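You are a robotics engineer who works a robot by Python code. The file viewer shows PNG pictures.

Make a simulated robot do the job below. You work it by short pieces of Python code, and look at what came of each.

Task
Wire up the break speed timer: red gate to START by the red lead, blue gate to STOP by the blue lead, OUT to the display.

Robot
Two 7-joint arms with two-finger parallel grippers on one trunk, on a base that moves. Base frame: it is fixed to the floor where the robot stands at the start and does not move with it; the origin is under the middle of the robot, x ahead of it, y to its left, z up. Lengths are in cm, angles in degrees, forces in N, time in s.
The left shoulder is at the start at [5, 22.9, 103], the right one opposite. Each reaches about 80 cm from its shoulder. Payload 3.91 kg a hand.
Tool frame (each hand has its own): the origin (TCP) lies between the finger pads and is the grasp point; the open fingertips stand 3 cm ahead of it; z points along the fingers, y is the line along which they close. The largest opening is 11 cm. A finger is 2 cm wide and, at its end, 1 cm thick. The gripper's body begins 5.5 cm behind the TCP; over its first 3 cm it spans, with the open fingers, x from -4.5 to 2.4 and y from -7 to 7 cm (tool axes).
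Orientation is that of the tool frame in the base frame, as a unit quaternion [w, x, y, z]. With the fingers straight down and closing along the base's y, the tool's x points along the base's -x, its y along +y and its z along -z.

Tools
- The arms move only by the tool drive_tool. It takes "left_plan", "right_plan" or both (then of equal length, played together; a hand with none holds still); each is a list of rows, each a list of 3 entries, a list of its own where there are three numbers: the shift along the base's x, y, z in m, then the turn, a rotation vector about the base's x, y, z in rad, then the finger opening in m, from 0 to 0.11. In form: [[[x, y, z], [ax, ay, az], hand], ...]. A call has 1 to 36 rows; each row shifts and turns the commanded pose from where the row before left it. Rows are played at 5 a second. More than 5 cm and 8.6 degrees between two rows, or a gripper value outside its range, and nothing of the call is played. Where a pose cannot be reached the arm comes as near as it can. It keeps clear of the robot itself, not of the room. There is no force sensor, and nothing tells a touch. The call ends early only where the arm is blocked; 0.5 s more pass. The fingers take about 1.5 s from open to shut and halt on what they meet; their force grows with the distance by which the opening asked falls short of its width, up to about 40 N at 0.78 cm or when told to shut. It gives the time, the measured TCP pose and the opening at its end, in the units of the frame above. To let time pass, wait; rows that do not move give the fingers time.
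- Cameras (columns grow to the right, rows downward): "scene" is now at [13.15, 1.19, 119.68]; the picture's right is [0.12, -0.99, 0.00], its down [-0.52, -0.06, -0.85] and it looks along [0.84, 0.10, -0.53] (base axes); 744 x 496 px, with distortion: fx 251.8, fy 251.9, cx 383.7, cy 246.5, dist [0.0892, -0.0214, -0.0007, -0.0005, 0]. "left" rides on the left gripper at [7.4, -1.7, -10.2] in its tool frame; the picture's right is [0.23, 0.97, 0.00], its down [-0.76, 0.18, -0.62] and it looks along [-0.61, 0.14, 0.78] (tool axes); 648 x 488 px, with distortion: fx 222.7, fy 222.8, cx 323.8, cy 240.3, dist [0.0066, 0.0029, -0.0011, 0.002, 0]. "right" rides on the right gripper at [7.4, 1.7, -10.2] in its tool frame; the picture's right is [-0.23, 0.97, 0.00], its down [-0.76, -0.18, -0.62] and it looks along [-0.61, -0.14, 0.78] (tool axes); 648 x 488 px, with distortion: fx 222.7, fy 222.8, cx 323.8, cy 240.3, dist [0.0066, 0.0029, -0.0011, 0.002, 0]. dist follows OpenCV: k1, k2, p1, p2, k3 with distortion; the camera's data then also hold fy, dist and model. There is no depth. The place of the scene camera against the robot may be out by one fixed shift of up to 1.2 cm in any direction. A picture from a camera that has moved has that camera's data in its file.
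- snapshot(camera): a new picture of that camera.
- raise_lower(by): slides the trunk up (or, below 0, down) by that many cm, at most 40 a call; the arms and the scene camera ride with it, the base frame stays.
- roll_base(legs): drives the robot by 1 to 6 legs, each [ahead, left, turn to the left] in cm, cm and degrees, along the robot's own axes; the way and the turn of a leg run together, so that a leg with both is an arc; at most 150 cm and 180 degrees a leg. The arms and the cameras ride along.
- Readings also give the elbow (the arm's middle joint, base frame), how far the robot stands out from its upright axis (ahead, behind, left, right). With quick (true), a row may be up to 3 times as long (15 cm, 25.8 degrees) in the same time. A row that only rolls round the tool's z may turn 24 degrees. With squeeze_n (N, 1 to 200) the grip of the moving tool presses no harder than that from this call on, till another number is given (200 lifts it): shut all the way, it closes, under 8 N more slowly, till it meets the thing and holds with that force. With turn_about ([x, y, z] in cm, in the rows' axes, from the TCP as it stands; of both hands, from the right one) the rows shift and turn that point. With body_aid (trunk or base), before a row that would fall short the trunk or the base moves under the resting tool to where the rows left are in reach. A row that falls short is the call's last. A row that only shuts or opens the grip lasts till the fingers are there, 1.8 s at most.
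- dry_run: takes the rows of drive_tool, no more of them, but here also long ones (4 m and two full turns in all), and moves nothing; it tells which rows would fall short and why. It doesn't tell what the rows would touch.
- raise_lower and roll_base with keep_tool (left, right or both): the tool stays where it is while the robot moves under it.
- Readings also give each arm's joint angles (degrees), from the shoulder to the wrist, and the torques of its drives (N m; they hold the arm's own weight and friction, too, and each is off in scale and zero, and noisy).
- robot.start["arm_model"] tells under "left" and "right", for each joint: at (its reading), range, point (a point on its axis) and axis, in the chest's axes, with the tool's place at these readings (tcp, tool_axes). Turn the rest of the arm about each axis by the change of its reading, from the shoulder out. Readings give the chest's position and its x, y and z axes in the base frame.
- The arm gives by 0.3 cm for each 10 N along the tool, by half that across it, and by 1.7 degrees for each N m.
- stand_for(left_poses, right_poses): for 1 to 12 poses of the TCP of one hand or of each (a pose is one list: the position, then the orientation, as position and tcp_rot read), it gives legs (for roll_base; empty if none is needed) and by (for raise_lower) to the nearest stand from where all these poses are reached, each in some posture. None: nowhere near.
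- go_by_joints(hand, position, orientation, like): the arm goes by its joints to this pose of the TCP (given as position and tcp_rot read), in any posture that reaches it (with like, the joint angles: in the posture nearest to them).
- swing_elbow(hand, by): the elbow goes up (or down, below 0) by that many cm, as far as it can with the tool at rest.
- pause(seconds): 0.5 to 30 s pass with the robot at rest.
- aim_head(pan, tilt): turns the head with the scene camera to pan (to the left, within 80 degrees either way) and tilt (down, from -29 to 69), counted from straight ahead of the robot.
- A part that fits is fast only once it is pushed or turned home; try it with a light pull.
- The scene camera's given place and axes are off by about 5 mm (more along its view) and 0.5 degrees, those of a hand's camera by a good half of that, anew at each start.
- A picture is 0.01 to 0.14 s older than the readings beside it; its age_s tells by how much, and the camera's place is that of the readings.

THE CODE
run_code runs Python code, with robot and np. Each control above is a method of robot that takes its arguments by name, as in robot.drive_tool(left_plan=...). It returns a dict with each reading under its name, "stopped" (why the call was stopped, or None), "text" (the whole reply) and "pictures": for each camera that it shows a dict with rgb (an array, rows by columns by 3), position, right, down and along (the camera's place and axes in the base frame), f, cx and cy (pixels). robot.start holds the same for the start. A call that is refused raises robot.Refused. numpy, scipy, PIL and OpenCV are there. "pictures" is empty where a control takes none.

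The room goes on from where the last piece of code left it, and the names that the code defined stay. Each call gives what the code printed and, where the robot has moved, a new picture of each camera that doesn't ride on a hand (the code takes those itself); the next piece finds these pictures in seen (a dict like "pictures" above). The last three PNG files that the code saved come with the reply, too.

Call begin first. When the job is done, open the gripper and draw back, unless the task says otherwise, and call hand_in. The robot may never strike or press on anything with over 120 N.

Request:
begin()

```text
The code runs in /workdir/runs/start0.
time: 0.0
left_position: [32.57, 13.3, 110.22]
left_tcp_rot: [-0.001, 0.0, 1.0, 0.0]
left_width: 11.01
left_joint angles: [117.0, 36.0, -69.6, 107.4, 124.9, -115.2, 83.6]
left_joint torques: [10.52, -1.29, 4.96, -2.4, -0.06, -0.05, 0.09]
left_elbow: [28.11, 39.7, 115.49]
right_position: [33.21, -11.84, 109.68]
right_tcp_rot: [0.0, 0.0, 1.0, 0.001]
right_width: 11.0
right_joint angles: [114.7, 33.2, -68.2, 106.5, -57.1, 115.2, -94.9]
right_joint torques: [11.86, -1.0, 4.65, -2.71, -0.04, -0.07, -0.04]
right_elbow: [29.2, -38.27, 114.88]
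trunk travel left (down, up): [-25.0, 25.3]
robot x, y, heading: [-0.33, 0.04, 0.2]
stands out: [37.7, 29.5, 46.2, 45.0]
chest position: [-0.03, -0.02, 102.93]
chest axes: [[1.0, 0.0, 0.0], [0.0, 1.0, 0.0], [0.0, 0.0, 1.0]]
head pan, tilt: [6.7, 31.9]
at 0 s; pictures: scene
```

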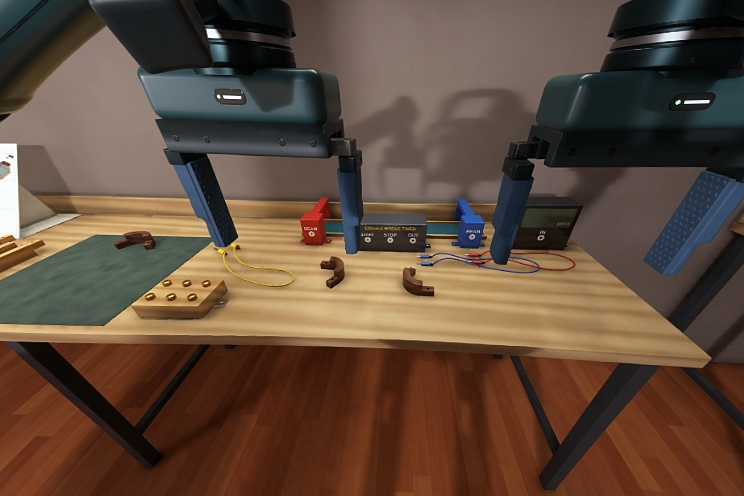

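```python
import numpy as np, cv2, json
from PIL import Image
print(robot.start.keys())
for k,v in robot.start.items():
    if k not in('pictures','text'): print(k, v)
for c in ['scene','left','right']:
    r=robot.snapshot(camera=c)
    p=r['pictures'][c]
    print(c,{k:v for k,v in p.items() if k!='rgb'})
    im=Image.fromarray(p['rgb'])
    im.resize((im.width*2,im.height*2),Image.LANCZOS).save(c+'.png')
```

```text
dict_keys(['stopped', 'text', 'time', 'left_position', 'left_tcp_rot', 'left_width', 'left_joint angles', 'left_joint torques', 'left_elbow', 'right_position', 'right_tcp_rot', 'right_width', 'right_joint angles', 'right_joint torques', 'right_elbow', 'trunk travel left (down, up)', 'robot x, y, heading', 'stands out', 'chest position', 'chest axes', 'head pan, tilt', 'pictures', 'arm_model'])
stopped None
time 0.0
left_position [32.57, 13.3, 110.22]
left_tcp_rot [-0.001, 0.0, 1.0, 0.0]
left_width 11.01
left_joint angles [117.0, 36.0, -69.6, 107.4, 124.9, -115.2, 83.6]
left_joint torques [10.52, -1.29, 4.96, -2.4, -0.06, -0.05, 0.09]
left_elbow [28.11, 39.7, 115.49]
right_position [33.21, -11.84, 109.68]
right_tcp_rot [0.0, 0.0, 1.0, 0.001]
right_width 11.0
right_joint angles [114.7, 33.2, -68.2, 106.5, -57.1, 115.2, -94.9]
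right_joint torques [11.86, -1.0, 4.65, -2.71, -0.04, -0.07, -0.04]
right_elbow [29.2, -38.27, 114.88]
trunk travel left (down, up) [-25.0, 25.3]
robot x, y, heading [-0.33, 0.04, 0.2]
stands out [37.7, 29.5, 46.2, 45.0]
chest position [-0.03, -0.02, 102.93]
chest axes [[1.0, 0.0, 0.0], [0.0, 1.0, 0.0], [0.0, 0.0, 1.0]]
head pan, tilt [6.7, 31.9]
arm_model {'left': {'at': [116.97, 35.97, -69.59, 107.39, 124.9, -115.17, 83.55], 'range': [[-66.0, 170.0], [-23.0, 147.0], [-147.0, 147.0], [2.0, 144.0], [-164.0, 164.0], [-115.0, 115.0], [-172.0, 172.0]], 'point': [[5.0, 16.46, 0.0], [5.0, 22.9, 0.0], [11.71, 28.36, 3.41], [28.02, 39.59, 12.5], [30.57, 31.63, 17.62], [32.65, 13.28, 26.29], [32.65, 13.28, 20.79]], 'axis': [[0.0, -1.0, 0.0], [-0.4536, 0.0, 0.8912], [-0.7213, -0.5874, -0.3671], [0.6077, -0.2823, -0.7423], [-0.1017, 0.8993, -0.4252], [-0.9937, -0.1123, 0.0], [0.0, 0.0, 1.0]], 'slides': [False, False, False, False, False, False, False], 'tcp': [32.65, 13.28, 7.29], 'tool_axes': [[-1.0, -0.0001, 0.0], [-0.0001, 1.0, 0.0], [0.0, 0.0, -1.0]]}, 'right': {'at': [114.68, 33.19, -68.25, 106.51, -57.11, 115.16, -94.94], 'range': [[-66.0, 170.0], [-23.0, 147.0], [-147.0, 147.0], [2.0, 144.0], [-164.0, 164.0], [-115.0, 115.0], [-172.0, 172.0]], 'point': [[5.0, -16.46, 0.0], [5.0, -22.9, 0.0], [12.07, -27.99, 3.25], [29.19, -38.31, 11.93], [31.57, -30.27, 17.01], [33.17, -11.9, 25.73], [33.18, -11.89, 20.23]], 'axis': [[0.0, -1.0, 0.0], [0.4176, 0.0, -0.9086], [0.7604, -0.5474, 0.3495], [-0.5722, -0.3101, 0.7592], [0.0785, 0.9008, 0.4271], [-0.9962, 0.0868, -0.0001], [0.0002, 0.0021, -1.0]], 'slides': [False, False, False, False, False, False, False], 'tcp': [33.18, -11.86, 6.73], 'tool_axes': [[-1.0, 0.0007, -0.0002], [0.0007, 1.0, 0.0021], [0.0002, 0.0021, -1.0]]}}
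scene {'position': array([ 13.15,   1.19, 119.68]), 'right': array([ 0.1165, -0.9932,  0.    ]), 'down': array([-0.5243, -0.0615, -0.8493]), 'along': array([ 0.8435,  0.0989, -0.5279]), 'f': 251.8, 'cx': 383.7, 'cy': 246.5, 'fy': 251.9, 'dist': array([ 0.0892, -0.0214, -0.0007, -0.0005,  0.    ]), 'model': 'radial', 'age_s': 0.023}
left {'position': array([ 25.17,  11.58, 120.5 ]), 'right': array([-2.281e-01,  9.736e-01,  1.000e-04]), 'down': array([0.7614, 0.1782, 0.6233]), 'along': array([ 0.6068,  0.1422, -0.782 ]), 'f': 222.7, 'cx': 323.8, 'cy': 240.3, 'fy': 222.8, 'dist': array([ 0.0066,  0.0029, -0.0011,  0.002 ,  0.    ]), 'model': 'radial', 'age_s': 0.02}
right {'position': array([ 25.72, -10.18, 119.96]), 'right': array([0.2273, 0.9738, 0.0017]), 'down': array([ 0.761 , -0.1787,  0.6236]), 'along': array([ 0.6076, -0.1405, -0.7817]), 'f': 222.7, 'cx': 323.8, 'cy': 240.3, 'fy': 222.8, 'dist': array([ 0.0066,  0.0029, -0.0011,  0.002 ,  0.    ]), 'model': 'radial', 'age_s': 0.032}
at 0 s; pictures: scene.png, left.png, right.png
```

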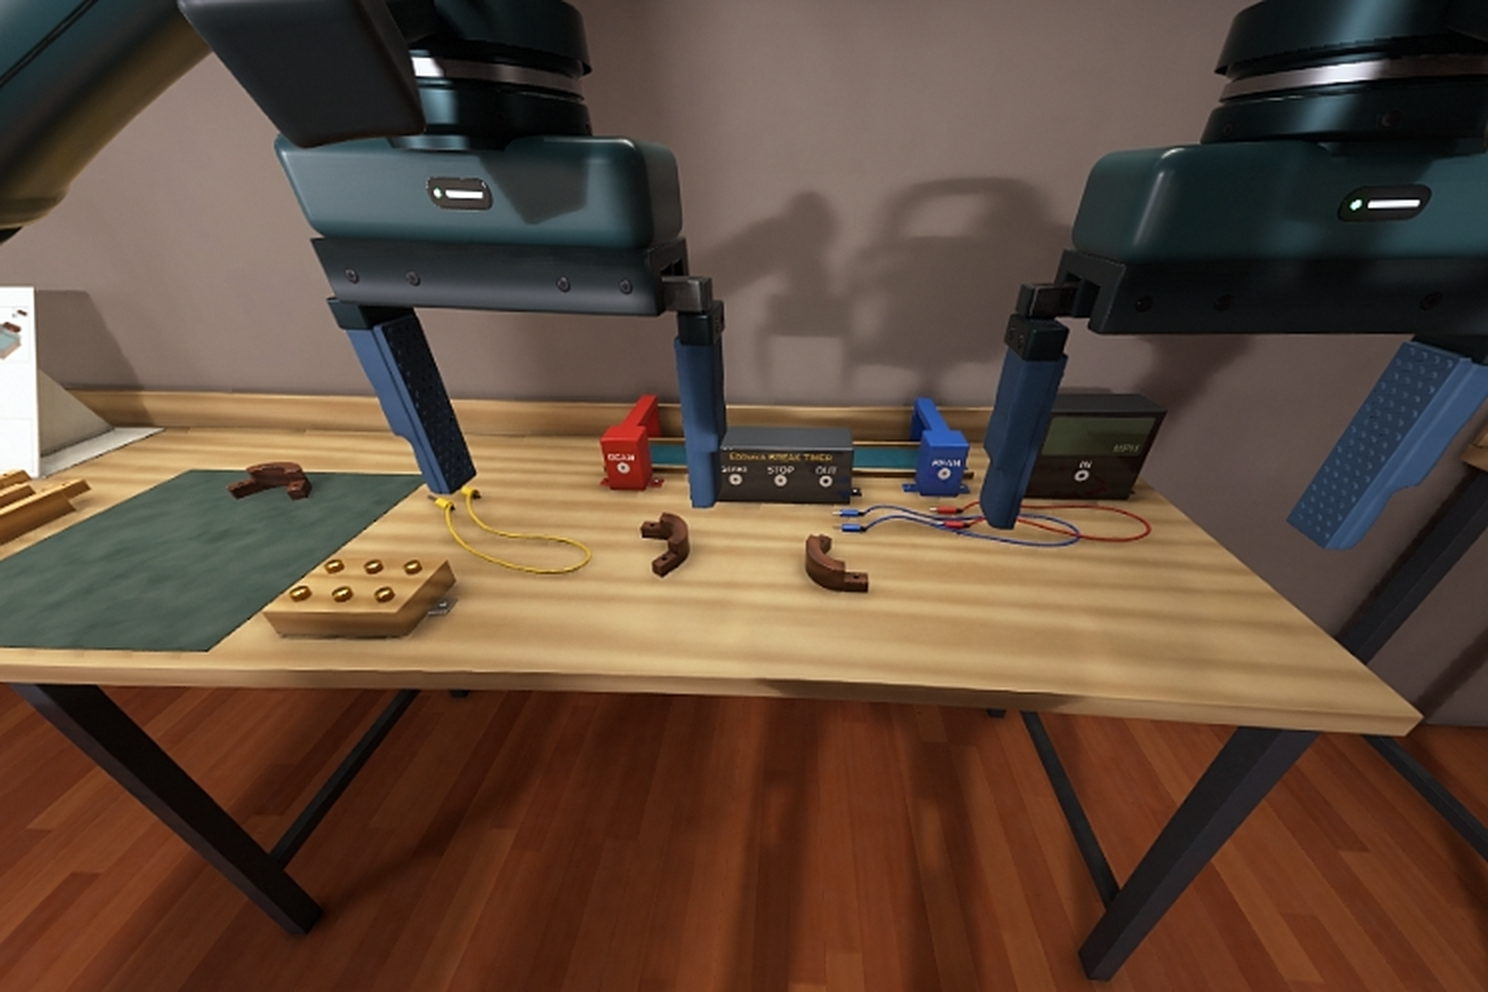

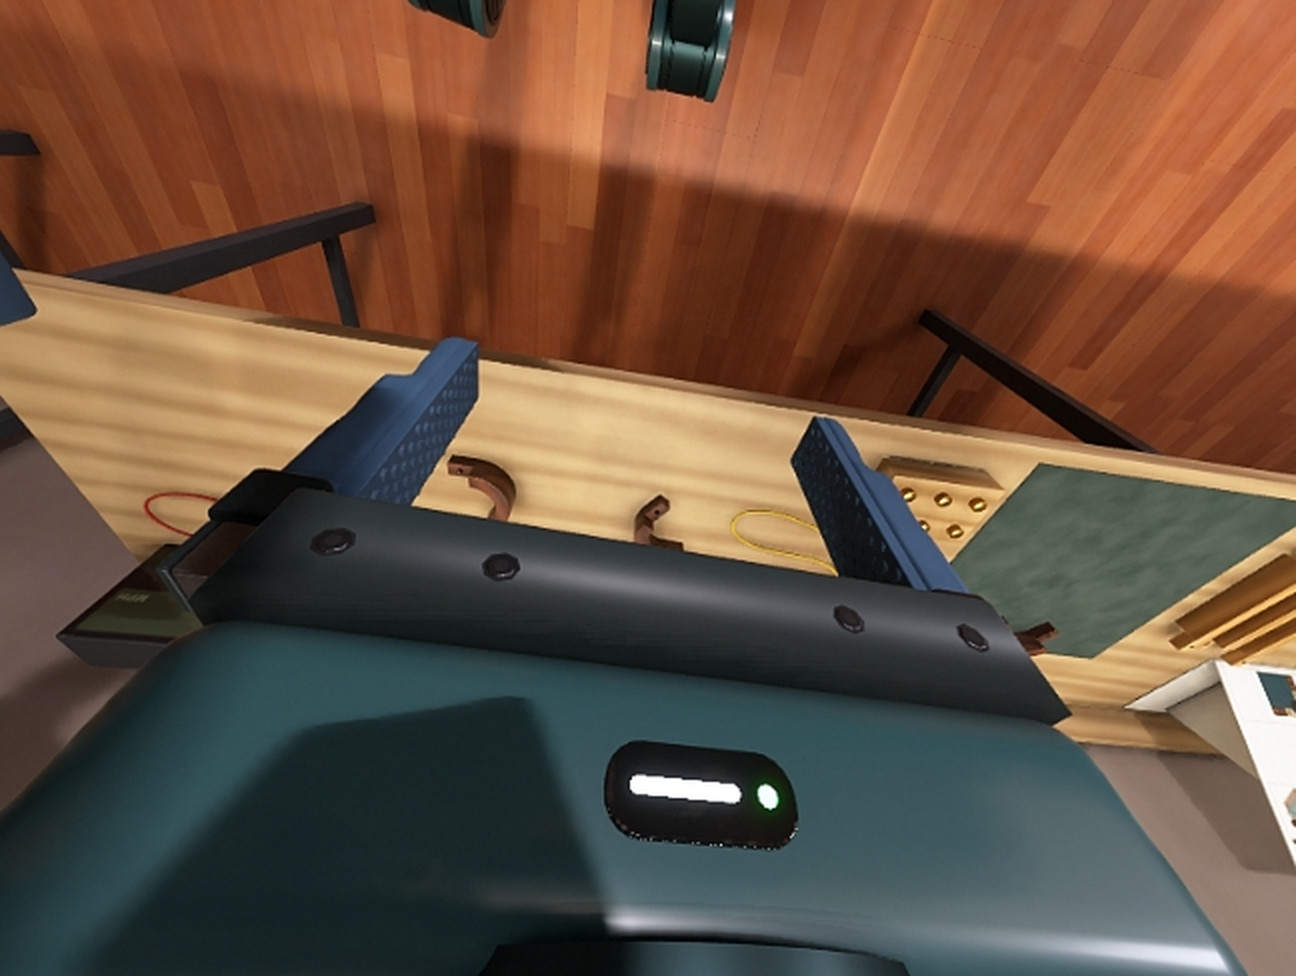

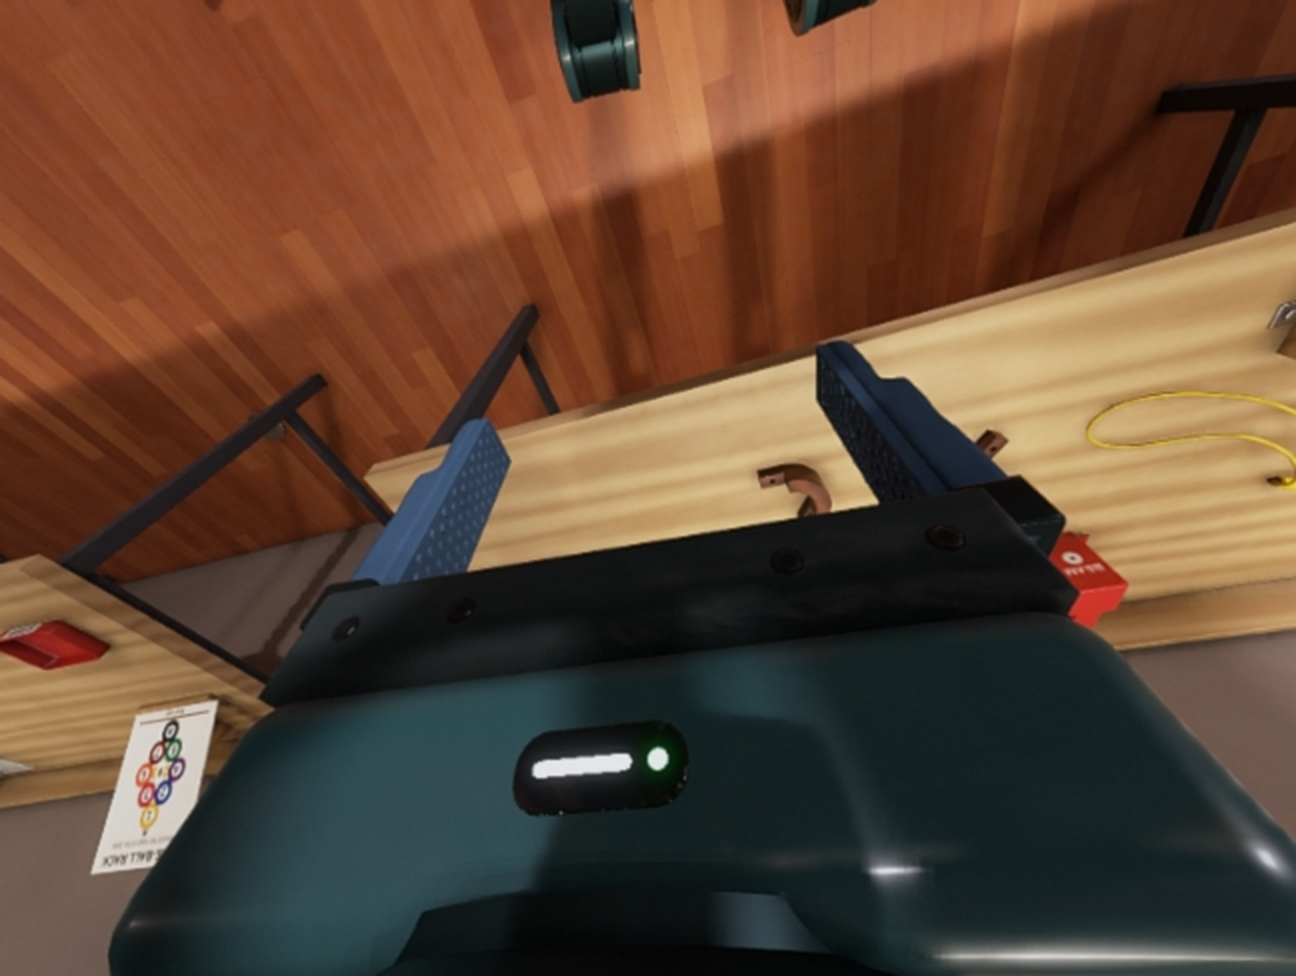

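```python
lib = r'''
import numpy as np, cv2, pickle
from PIL import Image, ImageDraw
from scipy.spatial.transform import Rotation as Rot
from scipy.optimize import least_squares
np.set_printoptions(precision=3, suppress=True, linewidth=160)
def Kd(p):
    return np.array([[p['f'],0,p['cx']],[0,p.get('fy',p['f']),p['cy']],[0,0,1.]]), np.array(p['dist'],float)
def Rc(p):
    M=np.array([p['right'],p['down'],p['along']],float).T
    u,s,vt=np.linalg.svd(M); return u@vt
def ray(p,uv):
    K,d=Kd(p)
    n=cv2.undistortPointsIter(np.array([[uv]],float),K,d,None,None,(3,50,1e-10))[0,0]
    v=Rc(p)@np.array([n[0],n[1],1.]); return np.array(p['position'],float), v/np.linalg.norm(v)
def proj(p,P):
    K,d=Kd(p); P=np.atleast_2d(np.array(P,float))
    X=(P-np.array(p['position']))@Rc(p)
    uv,_=cv2.projectPoints(X.reshape(-1,1,3),np.zeros(3),np.zeros(3),K,d)
    uv=uv.reshape(-1,2); return uv if len(uv)>1 else uv[0]
def onz(p,uv,z):
    o,v=ray(p,uv); return o+v*(z-o[2])/v[2]
def onplane(p,uv,P0,n):
    o,v=ray(p,uv); n=np.array(n,float); return o+v*((np.array(P0)-o)@n)/(v@n)
def tri(obs):
    A=np.zeros((3,3));b=np.zeros(3)
    for p,uv in obs:
        o,v=ray(p,uv); M=np.eye(3)-np.outer(v,v); A+=M; b+=M@o
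    X=np.linalg.solve(A,b)
    r=least_squares(lambda X:np.concatenate([proj(p,X)-np.array(uv) for p,uv in obs]),X)
    return r.x, r.fun.reshape(-1,2)
def q2R(q): return Rot.from_quat([q[1],q[2],q[3],q[0]]).as_matrix()
def R2q(R):
    q=Rot.from_matrix(R).as_quat(); return [float(q[3]),float(q[0]),float(q[1]),float(q[2])]
def crop(p,box,s,name,grid=True,marks=None):
    x0,y0,x1,y1=[int(round(b)) for b in box]
    im=Image.fromarray(p['rgb']).crop((x0,y0,x1,y1)).resize(((x1-x0)*s,(y1-y0)*s),Image.BICUBIC)
    d=ImageDraw.Draw(im)
    if grid:
        st=10 if s>=6 else (20 if s>=3 else 50)
        for x in range((x0//st+1)*st,x1,st):
            X=(x-x0+.5)*s; d.line([(X,0),(X,8)],fill=(255,255,0)); d.text((X+2,8),str(x),fill=(255,255,0))
            d.line([(X,im.height-8),(X,im.height)],fill=(255,255,0))
        for y in range((y0//st+1)*st,y1,st):
            Y=(y-y0+.5)*s; d.line([(0,Y),(8,Y)],fill=(255,255,0)); d.text((10,Y-5),str(y),fill=(255,255,0))
            d.line([(im.width-8,Y),(im.width,Y)],fill=(255,255,0))
    if marks is not None:
        for m in np.atleast_2d(marks):
            X=(m[0]-x0+.5)*s;Y=(m[1]-y0+.5)*s
            d.line([(X-6,Y),(X+6,Y)],fill=(0,255,0)); d.line([(X,Y-6),(X,Y+6)],fill=(0,255,0))
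    if name: im.save(name)
    return im
def full(p,name,s=2,marks=None):
    h,w=p['rgb'].shape[:2]; return crop(p,(0,0,w,h),s,name,marks=marks)
'''
open('lib.py','w').write(lib); exec(lib)
S={}
def snap(c):
    r=robot.snapshot(camera=c); S.update({k:v for k,v in r.items() if k not in('pictures','text')}); return r['pictures'][c]
P0={c:snap(c) for c in ['scene','left','right']}
print(S)
# hole in right C-clamp piece
X,res=tri([(P0['scene'],(858/2,577/2)),(P0['left'],(461/2,470/2)),(P0['right'],(773/2,480/2))]);print(X,res)
X,res=tri([(P0['scene'],(1421/2,717/2)),(P0['right'],(364/2,478/2))]);print(X,res)
X,res=tri([(P0['scene'],(623/2,467/2)),(P0['right'],(1072/2,558/2))]);print(X,res)
crop(P0['scene'],(280,180,600,310),5,'a.png')
crop(P0['scene'],(180,220,320,310),8,'b.png')
```

```text
{'stopped': None, 'taken': ''}
[62.045 -3.423 77.571] [[-4.067 -0.214]
 [-1.858 -0.349]
 [-1.963  0.288]]
[ 49.916 -51.82   77.732] [[-2.155 -0.343]
 [-4.148 -0.801]]
[79.087 31.564 82.015] [[-0.5   -1.406]
 [-0.524 -0.878]]
at 0 s; pictures: a.png, b.png
```

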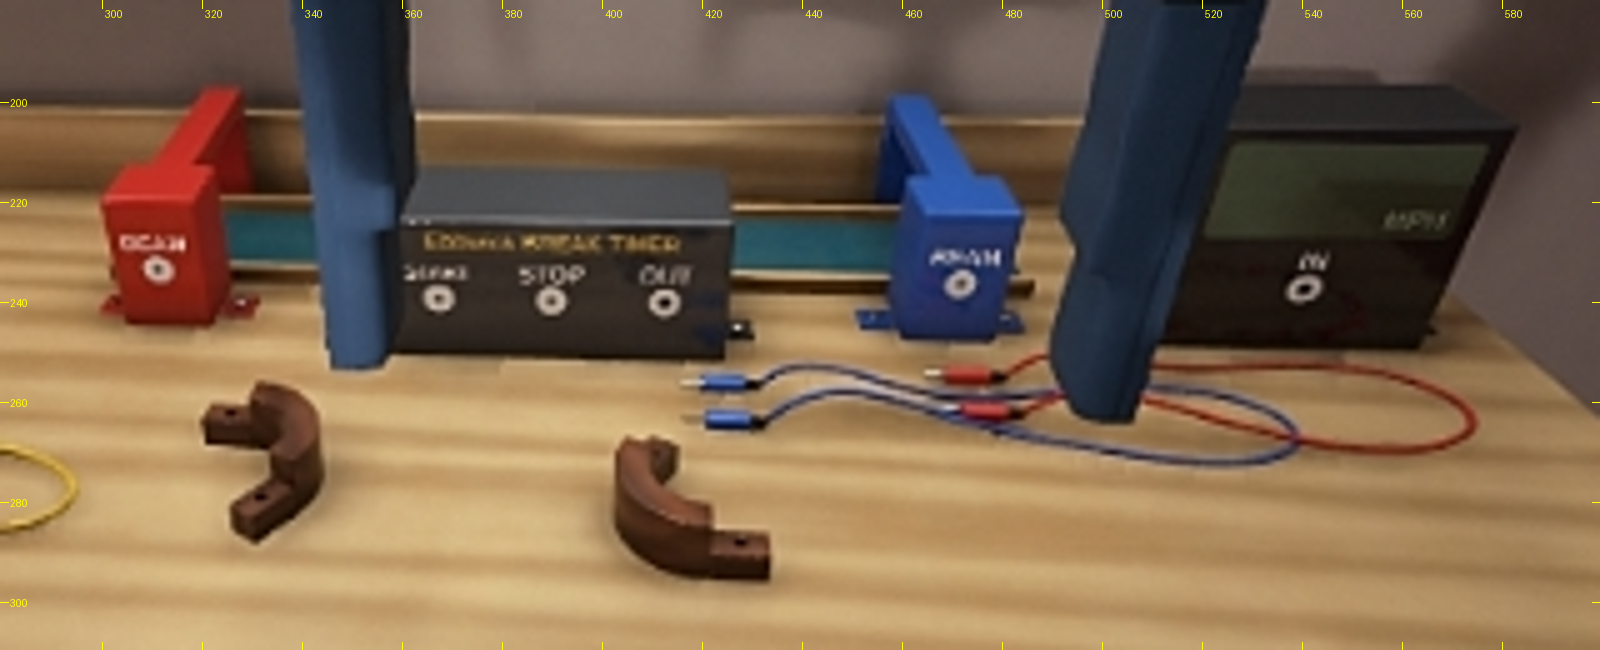

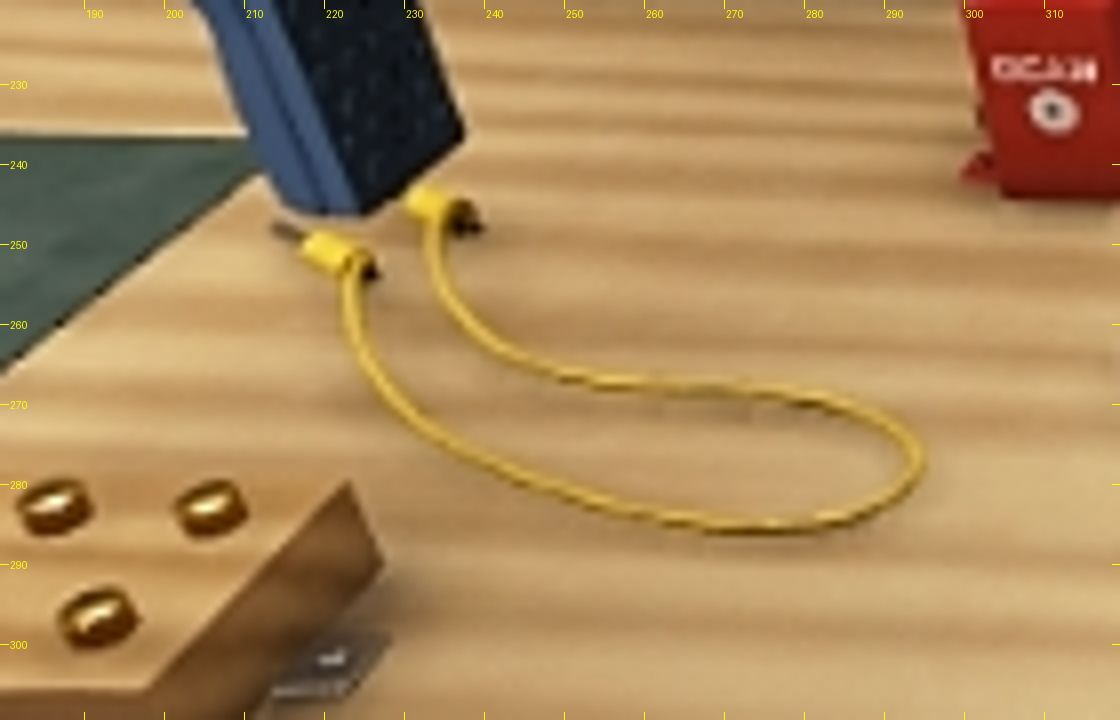

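```python
p=P0['scene']
for n,uv in dict(redgate_bl=(305,244),redgate_br=(322,244),timer_bl=(358,250),timer_br=(424,251),blue_bl=(460,247),blue_br=(478,247),disp_bl=(513,249),disp_br=(563,249),
   b1=(424,256),b2=(425,263),r1=(473,254),r2=(476,262),bloop=(539,267),rloop=(574,264),y1=(221,251),y2=(234,245),yloop=(295,277),C1=(335,272),C2=(413,285),block=(227,290),edgeL=(0,326),edgeR=(710,358),back=(440,219)).items():
    print(n,onz(p,uv,76.5))
r=robot.pause(seconds=0.5); print(r.keys()); print(r['text'])
```

```text
redgate_bl [80.674 35.031 76.5  ]
redgate_br [81.323 29.575 76.5  ]
timer_bl [79.105 17.138 76.5  ]
timer_br [80.956 -3.645 76.5  ]
blue_bl [ 84.691 -15.11   76.5  ]
blue_br [ 85.348 -20.741  76.5  ]
disp_bl [ 85.367 -31.134  76.5  ]
disp_br [ 87.092 -45.841  76.5  ]
b1 [78.118 -3.593 76.5  ]
b2 [74.455 -3.814 76.5  ]
r1 [ 80.998 -18.454  76.5  ]
r2 [ 76.751 -18.544  76.5  ]
bloop [ 76.386 -35.18   76.5  ]
rloop [ 79.072 -45.082  76.5  ]
y1 [73.717 58.41  76.5  ]
y2 [77.451 56.775 76.5  ]
yloop [63.913 31.177 76.5  ]
C1 [67.215 21.176 76.5  ]
C2 [64.197 -0.498 76.5  ]
block [57.308 45.471 76.5  ]
edgeL [42.682 82.845 76.5  ]
edgeR [ 51.071 -53.693  76.5  ]
back [104.953 -10.239  76.5  ]
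dict_keys(['stopped', 'text', 'time', 'left_position', 'left_tcp_rot', 'left_width', 'left_joint angles', 'left_joint torques', 'left_elbow', 'right_position', 'right_tcp_rot', 'right_width', 'right_joint angles', 'right_joint torques', 'right_elbow', 'trunk travel left (down, up)', 'robot x, y, heading', 'stands out', 'chest position', 'chest axes', 'head pan, tilt', 'pictures'])
time: 0.5
left_position: [32.57, 13.31, 110.22]
left_tcp_rot: [-0.001, 0.0, 1.0, 0.0]
left_width: 11.01
left_joint angles: [117.0, 36.0, -69.6, 107.4, 124.9, -115.2, 83.6]
left_joint torques: [10.54, -1.29, 5.05, -2.47, -0.08, -0.04, 0.07]
left_elbow: [28.11, 39.7, 115.49]
right_position: [33.21, -11.83, 109.67]
right_tcp_rot: [0.0, 0.0, 1.0, 0.001]
right_width: 11.0
right_joint angles: [114.7, 33.2, -68.3, 106.5, -57.1, 115.2, -94.9]
right_joint torques: [11.74, -1.23, 4.69, -2.82, 0.0, -0.02, -0.03]
right_elbow: [29.2, -38.27, 114.88]
trunk travel left (down, up): [-25.0, 25.3]
robot x, y, heading: [-0.33, 0.04, 0.2]
stands out: [37.7, 29.5, 46.2, 45.0]
chest position: [-0.03, -0.02, 102.93]
chest axes: [[1.0, 0.0, 0.0], [0.0, 1.0, 0.0], [0.0, 0.0, 1.0]]
head pan, tilt: [6.7, 31.9]
at 1 s; pictures: scene
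```

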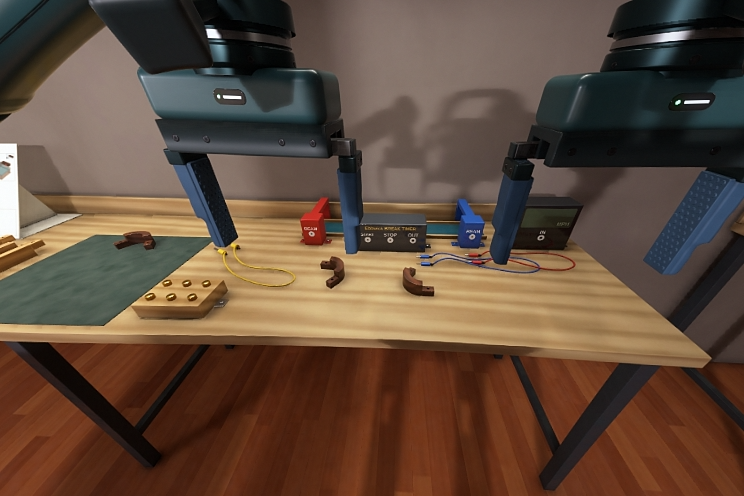

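```python
lib2 = r'''
AM=robot.start['arm_model']
def upd(r):
    S.update({k:v for k,v in r.items() if k not in('pictures','text')})
    if r.get('stopped'): print('STOPPED:',r['stopped'])
    return r
def pose(h): return np.array(S[h+'_position'],float), q2R(S[h+'_tcp_rot'])
def fk(h,q,allp=False):
    m=AM[h]; R=np.eye(3); t=np.zeros(3); pts=[]
    for i in range(7):
        a=np.array(m['axis'][i]); a=a/np.linalg.norm(a); p=np.array(m['point'][i])
        pts.append(R@p+t)
        Ri=Rot.from_rotvec(a*np.radians(q[i]-m['at'][i])).as_matrix()
        t=R@(p-Ri@p)+t; R=R@Ri
    P=R@np.array(m['tcp'])+t; T=R@np.array(m['tool_axes']).T
    return (P,T,np.array(pts)) if allp else (P,T)
def chest():
    return np.array(S['chest position'],float), np.array(S['chest axes'],float).T
def iks(h,P,R,n=30,ch=None,seed=0,q0=None):
    c,C=ch if ch is not None else chest()
    Pc=C.T@(np.array(P)-c); Rr=C.T@R
    rg=np.array(AM[h]['range']); mid=rg.mean(1); half=(rg[:,1]-rg[:,0])/2
    rs=np.random.RandomState(seed); out=[]
    for k in range(n):
        x0=mid+half*rs.uniform(-.8,.8,7) if (q0 is None or k>0) else np.clip(q0,rg[:,0]+.1,rg[:,1]-.1)
        def f(q):
            p,T=fk(h,q); return np.concatenate([p-Pc,30*Rot.from_matrix(T@Rr.T).as_rotvec(),0.05*((q-mid)/half)**3])
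        r=least_squares(f,x0,bounds=(rg[:,0],rg[:,1]),max_nfev=60)
        if np.abs(r.fun[:6]).max()<0.1 and not any(np.abs(r.x-o[0]).max()<8 for o in out):
            out.append((r.x,np.min(half-np.abs(r.x-mid)),C@fk(h,r.x,True)[2][3]+c))
    return sorted(out,key=lambda o:-o[1])
def Rz(d): return Rot.from_euler('z',d,degrees=True).as_matrix()
def Ry(d): return Rot.from_euler('y',d,degrees=True).as_matrix()
def Rx(d): return Rot.from_euler('x',d,degrees=True).as_matrix()
def oriB(yaw,tilt):
    # fingers lean `tilt` from straight down toward heading `yaw`; camera on the top/front side
    return Rz(yaw)@Ry(-tilt)@np.diag([1.,-1,-1])
def oriA(yaw,tilt):
    return Rz(yaw)@Ry(-tilt)@np.diag([-1.,1,-1])
W={'left':11.,'right':11.}
def rows_to(P0,R0,P1,R1,w,step=3.0,astep=6.,n=None):
    d=np.array(P1)-P0; rv=Rot.from_matrix(R1@R0.T).as_rotvec()
    if n is None: n=int(max(1,np.ceil(np.linalg.norm(d)/step-1e-6),np.ceil(np.degrees(np.linalg.norm(rv))/astep-1e-6)))
    return [[list(map(float,d/n/100)),list(map(float,rv/n)),float(w/100)] for _ in range(n)]
def plan(h,wps,w=None,step=3.,astep=6.):
    P,R=pose(h); w=W[h] if w is None else w; rows=[]
    for P1,R1 in wps:
        P1=P if P1 is None else np.array(P1,float); R1=R if R1 is None else R1
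        rows+=rows_to(P,R,P1,R1,w,step,astep); P,R=P1,R1
    return rows,P,R
def err(h,P,R):
    p,r=pose(h); return p-P, np.degrees(Rot.from_matrix(r@R.T).as_rotvec())
def path(h,wps,w=None,step=3.,astep=6.,quiet=False,**kw):
    rows,P,R=plan(h,wps,w,step,astep)
    if w is not None: W[h]=w
    for i in range(0,len(rows),36):
        r=upd(robot.drive_tool(**{h+'_plan':rows[i:i+36]},**kw))
        if r.get('stopped'): print(r['text'][:600]); break
    e=err(h,P,R)
    if not quiet: print(h,'at',S[h+'_position'],'err',e[0],e[1].round(1),'w',S[h+'_width'],'q',S[h+'_joint angles'])
    return r
def move(h,P=None,R=None,**kw): return path(h,[(P,R)],**kw)
def dry(h,wps):
    rows,P,R=plan(h,wps,None,20,30); r=robot.dry_run(**{h+'_plan':rows}); print(r['text'][:900]); return r
def grip(h,w,n=1,**kw):
    W[h]=w; r=upd(robot.drive_tool(**{h+'_plan':[[[0,0,0],[0,0,0],w/100]]*n},**kw)); print(h,'width',S[h+'_width']); return r
def snap(c):
    r=robot.snapshot(camera=c); p=dict(r['pictures'][c]); p['cam']=c
    if c!='scene': p['tool']=pose(c)
    return p
'''
open('lib2.py','w').write(lib2); exec(lib2)
upd(r)
for h in ['left','right']:
    print(fk(h,S[h+'_joint angles'])[0]+S['chest position'],pose(h)[0])
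import time
t=time.time()
for cz in [103,113]:
  ch=(np.array([18,0,cz]),np.eye(3))
  print('chest',cz)
  for name,P,R in [('pick',(77,-20,79),oriB(90,35)),('ins start',(75,14,83),oriB(4,35)),('ins blue',(80,-18,83),oriB(4,35))]:
    print(name)
    for o in iks('right',P,R,8,ch): print('  ',o[0].round(0),round(o[1]),o[2].round(0))
print(time.time()-t)
```

```text
[ 32.618  13.285 110.23 ] [ 32.57  13.31 110.22]
[ 33.155 -11.902 109.652] [ 33.21 -11.83 109.67]
chest 103
pick
   [ 77.  37. -82.  58. -65.  74. -75.] 41 [ 48. -40.  98.]
   [ 74.  36. -76.  58. 110. -76. 106.] 39 [ 48. -40.  96.]
   [ 66.  33. -58.  58. -83.  83. -72.] 32 [ 48. -39.  93.]
   [  54.   20.  -20.   58.   64. -101.  105.] 14 [ 48. -33.  87.]
   [ 89. -19. 107.  58. -72. -97.  50.] 4 [ 53. -15. 102.]
   [  88.  -20.  103.   58.  112.   99. -129.] 3 [ 53. -14. 101.]
ins start
   [  82.  -12.  -87.   60.   48.  -77. -109.] 11 [ 53. -15.  99.]
   [  90.  -12. -100.   60. -119.   70.   76.] 11 [ 53. -14. 103.]
   [  77.  -13.  -79.   60. -141.   81.   67.] 10 [ 52. -14.  96.]
   [  73.  -14.  -73.   60.   33.  -83. -116.] 9 [ 52. -14.  95.]
ins blue
   [  83.   38.  -88.   88.   57.  -65. -127.] 45 [ 48. -41. 100.]
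   [  87.   38.  -93.   88. -120.   62.   55.] 44 [ 49. -40. 101.]
   [  76.   38.  -78.   88.   53.  -69. -131.] 41 [ 48. -40.  97.]
   [  65.   34.  -60.   88.   45.  -77. -138.] 34 [ 48. -39.  92.]
   [  71.   36.  -70.   88. -130.   72.   47.] 34 [ 48. -40.  95.]
   [ 41. -13.   7.  88. -11. -94. 171.] 1 [ 44. -16.  82.]
   [ 42. -17.  11.  88. 164.  92. -13.] 0 [ 44. -14.  82.]
chest 113
pick
   [ 66.  30. -78.  47. -69.  70. -85.] 45 [ 49. -37. 102.]
   [ 60.  28. -59.  47. -84.  76. -84.] 39 [ 48. -36. 100.]
   [ 73.  31. -94.  46. 125. -65.  92.] 39 [ 49. -37. 105.]
   [ 49.  17. -19.  47.  60. -91.  93.] 24 [ 47. -31.  95.]
   [ 75. -15. 100.  47. -60. -91.  52.] 8 [ 52. -17. 105.]
   [  69.  -15.   84.   46.  134.   96. -125.] 8 [ 52. -17. 102.]
ins start
   [  66.  -15.  -82.   52.   31.  -71. -112.] 8 [ 50. -13. 101.]
   [  77.  -15. -102.   52. -129.   64.   77.] 8 [ 52. -13. 106.]
ins blue
   [  70.   36.  -87.   82.   47.  -57. -125.] 47 [ 48. -39. 104.]
   [  57.   33.  -65.   82.   38.  -65. -135.] 37 [ 46. -38.  99.]
   [  75.   35.  -94.   82. -131.   54.   58.] 33 [ 49. -39. 106.]
   [  67.   35.  -82.   82. -135.   59.   52.] 29 [ 48. -39. 103.]
   [ 32. -13.   7.  82. -10. -79. 171.] 1 [ 41. -16.  88.]
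   [ 34. -19.  15.  82. 164.  77. -16.] 0 [ 41. -13.  90.]
12.60505199432373
at 1 s; pictures: none, as the robot has not moved
```

```python
wr=[((40,-22,107),oriB(90,15)),((48,-22,103),oriB(45,35)),((52,-20,102),oriB(5,50))]
wl=[((40,24,107),oriB(-90,15)),((48,24,103),oriB(-45,35)),((52,24,102),oriB(5,50))]
a=dry('right',wr); b=dry('left',wl)
```

```text
every row is in reach
left hand would fall short: row 7, 8 (row 7: joint 3, 7 at its end (1 is at the shoulder); short by 1.5 cm and 21.0 degrees; another posture of the arm reaches the last pose; with body_aid the robot looks for a place from which the rows are in reach)
at 1 s; pictures: scene
```

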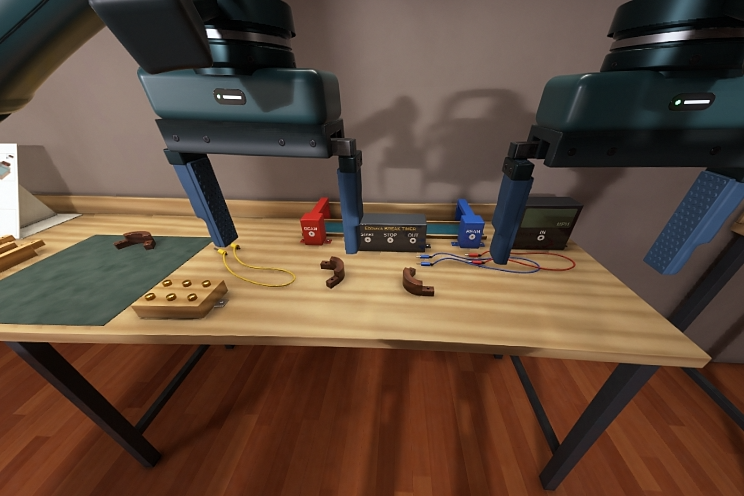

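```python
path('right',wr)
for o in iks('left',(52,24,102),oriB(5,50),10): print('  ',o[0].round(0),round(o[1]),o[2].round(0))
print()
for o in iks('left',(45,30,105),oriB(-60,30),10): print('  ',o[0].round(0),round(o[1]),o[2].round(0))
PR=snap('right'); full(PR,'a.png')
```

```text
right at [52.0, -20.13, 102.1] err [ 0.   -0.13  0.1 ] [0.2 0.1 0. ] w 11.0 q [120.7, 54.9, -103.5, 119.0, -113.5, 67.1, 66.1]
   [ 110.   58.  -91.  119. -119.   79.   69.] 25 [ 22.  48. 109.]
   [  83.   54.  -59.  119.   53.  -92. -120.] 23 [ 25.  47. 102.]
   [  74.   49.  -47.  119. -132.   98.   55.] 17 [26. 45. 98.]
   [ -36.  130.   48.  119.   70.  -59. -102.] 17 [ 19.  45. 119.]
   [  69.   46.  -41.  119.   45. -101. -128.] 14 [27. 44. 96.]
   [ -31.  134.   41.  119. -109.   54.   80.] 13 [ 18.  44. 121.]
   [ 53. -19.  12. 119. 155. 115. -20.] 0 [30. 13. 87.]
   [  53.  -19.   12.  119.  -25. -115.  160.] 0 [30. 13. 87.]

   [-24. 118.  39.  99. -45.  72. -36.] 29 [ 13.  50. 117.]
   [112.  69. -83.  99. -64.  89. -24.] 26 [ 17.  51. 108.]
   [105.  69. -74.  99. -66.  91. -23.] 24 [ 17.  51. 107.]
   [-17. 124.  27.  99. 142. -68. 139.] 22 [ 12.  48. 120.]
   [ 136.   68. -114.   99.  124.  -81.  151.] 21 [ 15.  51. 112.]
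   [-15. 127.  22.  99. -34.  66. -44.] 20 [ 12.  47. 121.]
   [ 83.  64. -45.  99. -74. 101. -19.] 14 [ 20.  50. 103.]
   [ 148.  -17.  129.   99. -116.  -88.   62.] 6 [ 22.  15. 128.]
at 8 s; pictures: scene, a.png
```

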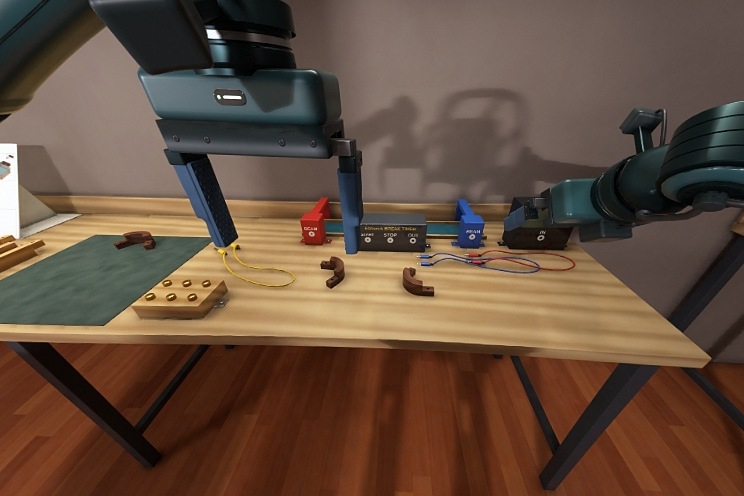

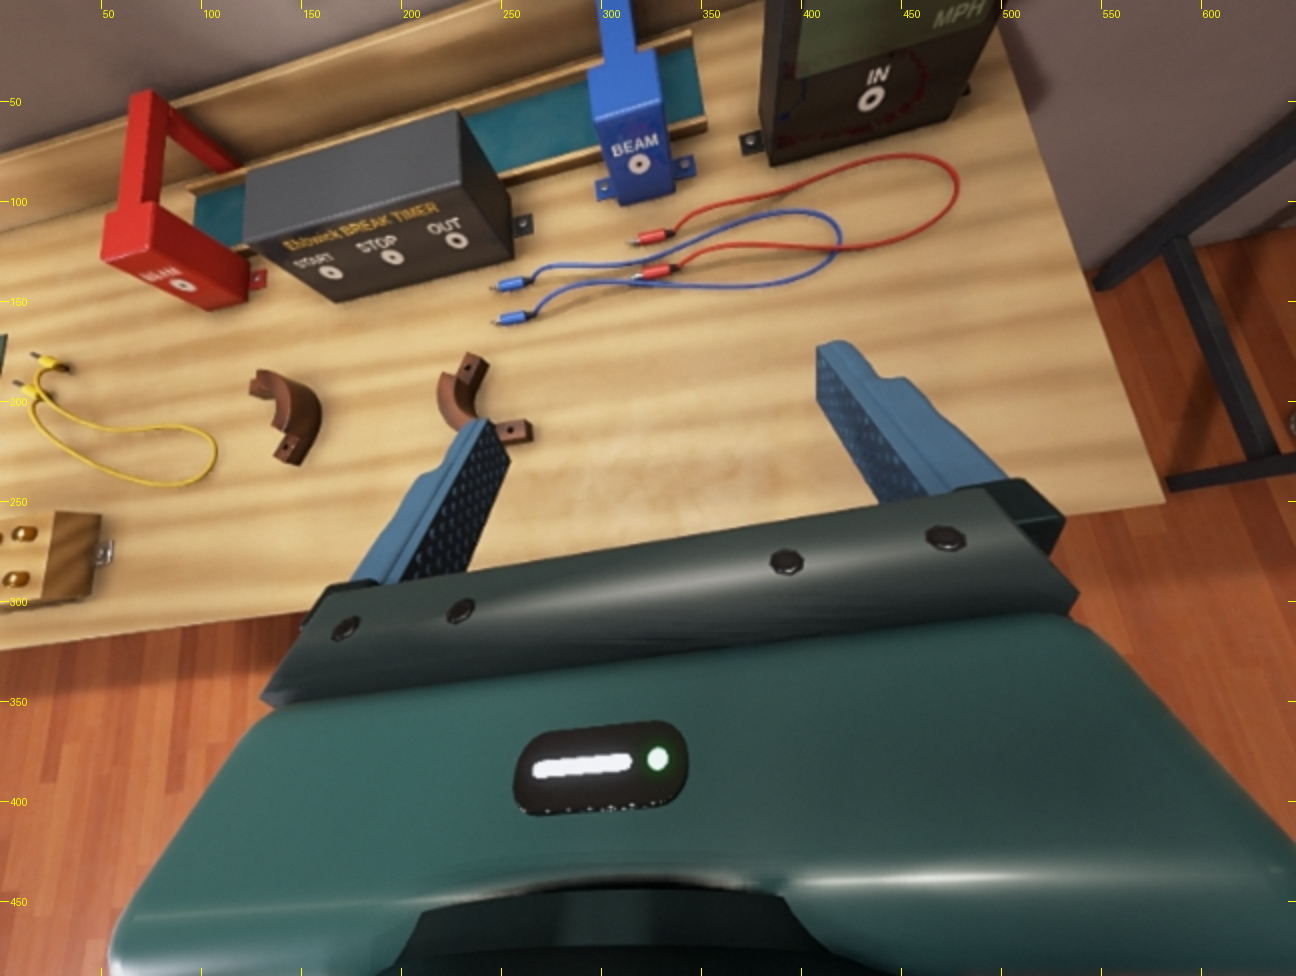

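```python
move('left',(40,28,110))
try:
    r=upd(robot.go_by_joints(hand='left',position=[52,27,103],orientation=R2q(oriB(5,50)),like=[115,57,-97,119,-116,73,68])); print(r['text'])
except robot.Refused as e: print('refused',e)
PL=snap('left'); full(PL,'a.png')
```

```text
left at [40.14, 27.92, 110.17] err [ 0.14 -0.08  0.17] [-0.1  0.1  0. ] w 11.01 q [128.6, 53.3, -92.6, 95.3, 117.4, -115.3, 47.7]
time: 15.5
left_position: [51.91, 27.11, 102.91]
left_tcp_rot: [-0.019, 0.905, 0.039, 0.423]
left_width: 11.01
left_joint angles: [113.5, 62.3, -93.3, 118.2, -116.4, 76.2, 63.7]
left_joint torques: [10.46, -2.65, 6.4, -1.15, -0.83, -0.36, 0.13]
left_elbow: [20.14, 49.48, 109.21]
right_position: [51.99, -20.15, 102.09]
right_tcp_rot: [-0.021, 0.905, 0.04, 0.422]
right_width: 11.0
right_joint angles: [120.7, 54.9, -103.5, 119.0, -113.3, 67.0, 65.9]
right_joint torques: [12.33, -3.75, 6.03, -2.33, -0.66, -0.35, -0.02]
right_elbow: [22.14, -47.2, 112.43]
trunk travel left (down, up): [-25.0, 25.3]
robot x, y, heading: [-0.33, 0.04, 0.2]
stands out: [55.4, 29.5, 55.7, 53.6]
chest position: [-0.04, -0.02, 102.92]
chest axes: [[1.0, 0.0, 0.0001], [0.0, 1.0, 0.0], [-0.0001, 0.0, 1.0]]
head pan, tilt: [6.7, 31.9]
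at 15 s; pictures: scene, a.png
```

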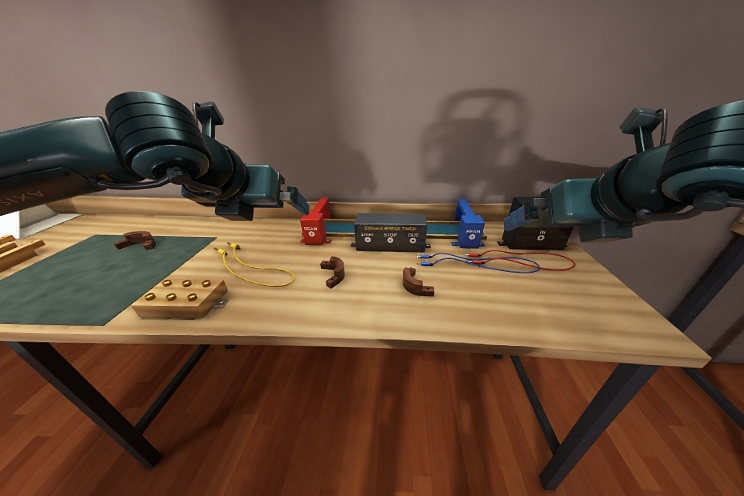

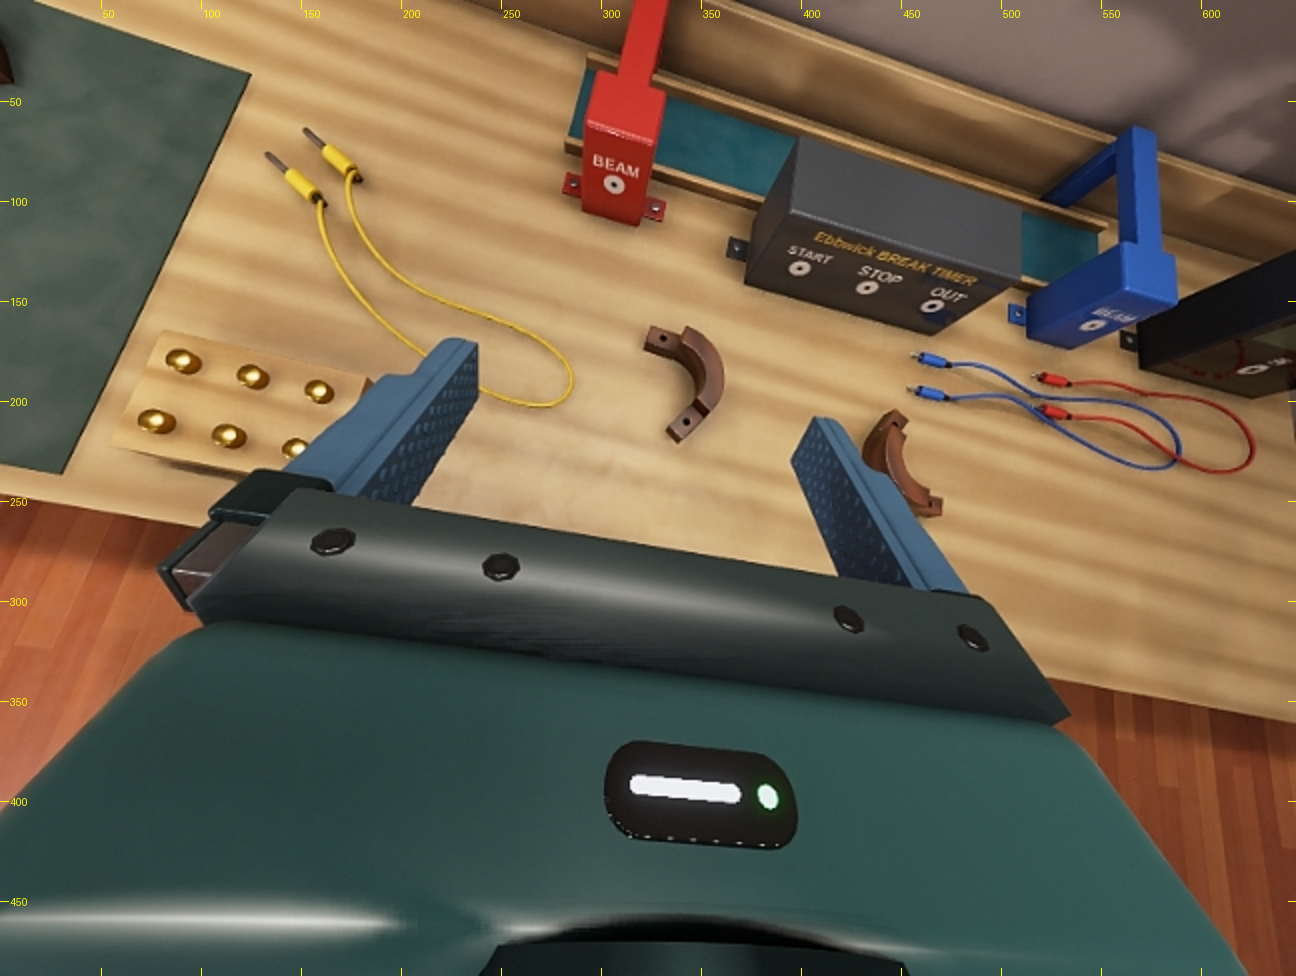

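```python
PS=snap('scene')
pts={'RG':((183,285),(614,184)),'START':((331,273),(800,268)),'STOP':((392,257),(867,287)),'OUT':((456,241),(932,306)),'BG':((639,163),(1093,325)),'IN':((871,98),(1251,370)),
'timer_bl':((336,302),(745,284)),'timer_br':((513,258),(932,334)),'timer_tr':((462,181),(1021,274)),'timer_trb':((458,111),(1021,213)),'timer_tl':((245,238),(785,208)),
'C1h':((289,447),(686,422)),'C2h':((510,430),(934,505)),'b1':((511,285),(934,359)),'b2':((513,318),(930,394)),'r1':((651,237),(1054,379)),'r2':((656,272),(1054,412)),'y1':((48,362),(338,158)),'y2':((33,390),(301,184))}
G={}
for k,(a,b) in pts.items():
    X,res=tri([(PR,np.array(a)/2-.25),(PL,np.array(b)/2-.25)]); G[k]=X; print(k,X,res.ravel().round(1),proj(PS,X))
```

```text
RG [82.67  33.578 79.985] [-0.3 -1.5 -0.5  1.2] [309.907 231.959]
START [80.451 14.7   80.248] [-0.2 -1.3 -0.4  1.2] [365.89  238.079]
STOP [80.816  7.728 80.336] [-0.2 -1.1 -0.4  1.1] [388.156 238.561]
OUT [81.064  0.745 80.454] [-0.2 -1.  -0.4  1. ] [410.709 239.142]
BG [ 84.987 -17.461  80.702] [-0.1 -0.6 -0.3  0.7] [469.88  235.506]
IN [ 85.997 -37.123  80.825] [-0.  -0.1 -0.   0.1] [537.824 237.003]
timer_bl [80.575 18.476 75.828] [-0.1 -0.8 -0.2  0.7] [354.969 249.03 ]
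timer_br [81.643 -2.994 76.24 ] [-0.1 -0.8 -0.3  0.8] [421.82  250.367]
timer_tr [81.943 -3.169 85.71 ] [-0.5 -2.5 -0.9  2.6] [424.968 223.217]
timer_trb [88.642 -2.774 85.773] [-0.2 -0.8 -0.3  0.8] [423.324 213.645]
timer_tl [81.17  18.874 85.148] [-0.2 -0.9 -0.3  0.8] [352.241 222.236]
C1h [63.723 21.487 76.992] [-0.1 -0.6 -0.2  0.6] [329.945 278.452]
C2h [62.231 -3.606 78.103] [-0.  -0.3 -0.1  0.3] [425.844 286.173]
b1 [78.204 -3.047 76.821] [-0.2 -1.2 -0.4  1.2] [422.271 254.825]
b2 [74.427 -3.196 76.647] [-0.1 -0.4 -0.1  0.4] [422.91  262.469]
r1 [ 80.469 -17.632  76.932] [-0.1 -0.7 -0.3  0.8] [470.758 253.566]
r2 [ 76.633 -17.878  76.878] [-0.1 -0.5 -0.2  0.6] [473.928 260.983]
y1 [78.821 58.113 76.342] [-0.2 -1.3 -0.3  1. ] [232.783 242.938]
y2 [75.418 60.154 76.025] [-0.1 -0.8 -0.2  0.6] [219.757 248.967]
at 15 s; pictures: none, as the robot has not moved
```

```python
VIEWS=[PR,PL]
r=upd(robot.roll_base(legs=[[16,0,0]])); print(r['text'])
r=upd(robot.aim_head(pan=5,tilt=42))
a=snap('right'); b=snap('left'); VIEWS+=[a,b]
full(a,'a.png'); full(b,'b.png')
```

```text
time: 17.1
left_position: [68.13, 26.77, 103.0]
left_tcp_rot: [-0.019, 0.905, 0.039, 0.422]
left_width: 11.01
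left_joint angles: [113.5, 62.2, -93.4, 118.1, -116.3, 76.2, 63.8]
left_joint torques: [10.45, -2.71, 6.73, -1.31, -0.77, -0.45, 0.07]
left_elbow: [36.17, 49.48, 109.46]
right_position: [67.95, -20.18, 102.21]
right_tcp_rot: [-0.021, 0.905, 0.04, 0.422]
right_width: 11.0
right_joint angles: [120.7, 54.9, -103.5, 119.0, -113.3, 67.0, 65.9]
right_joint torques: [11.93, -2.78, 5.91, -2.1, -0.68, -0.33, -0.03]
right_elbow: [37.61, -47.19, 112.32]
trunk travel left (down, up): [-25.0, 25.3]
robot x, y, heading: [16.47, 0.03, 0.0]
stands out: [55.4, 29.5, 55.6, 53.6]
chest position: [16.14, 0.11, 102.99]
chest axes: [[1.0, -0.001, -0.0002], [0.001, 1.0, 0.0], [0.0002, 0.0, 1.0]]
head pan, tilt: [6.7, 31.9]
at 18 s; pictures: scene, a.png, b.png
```

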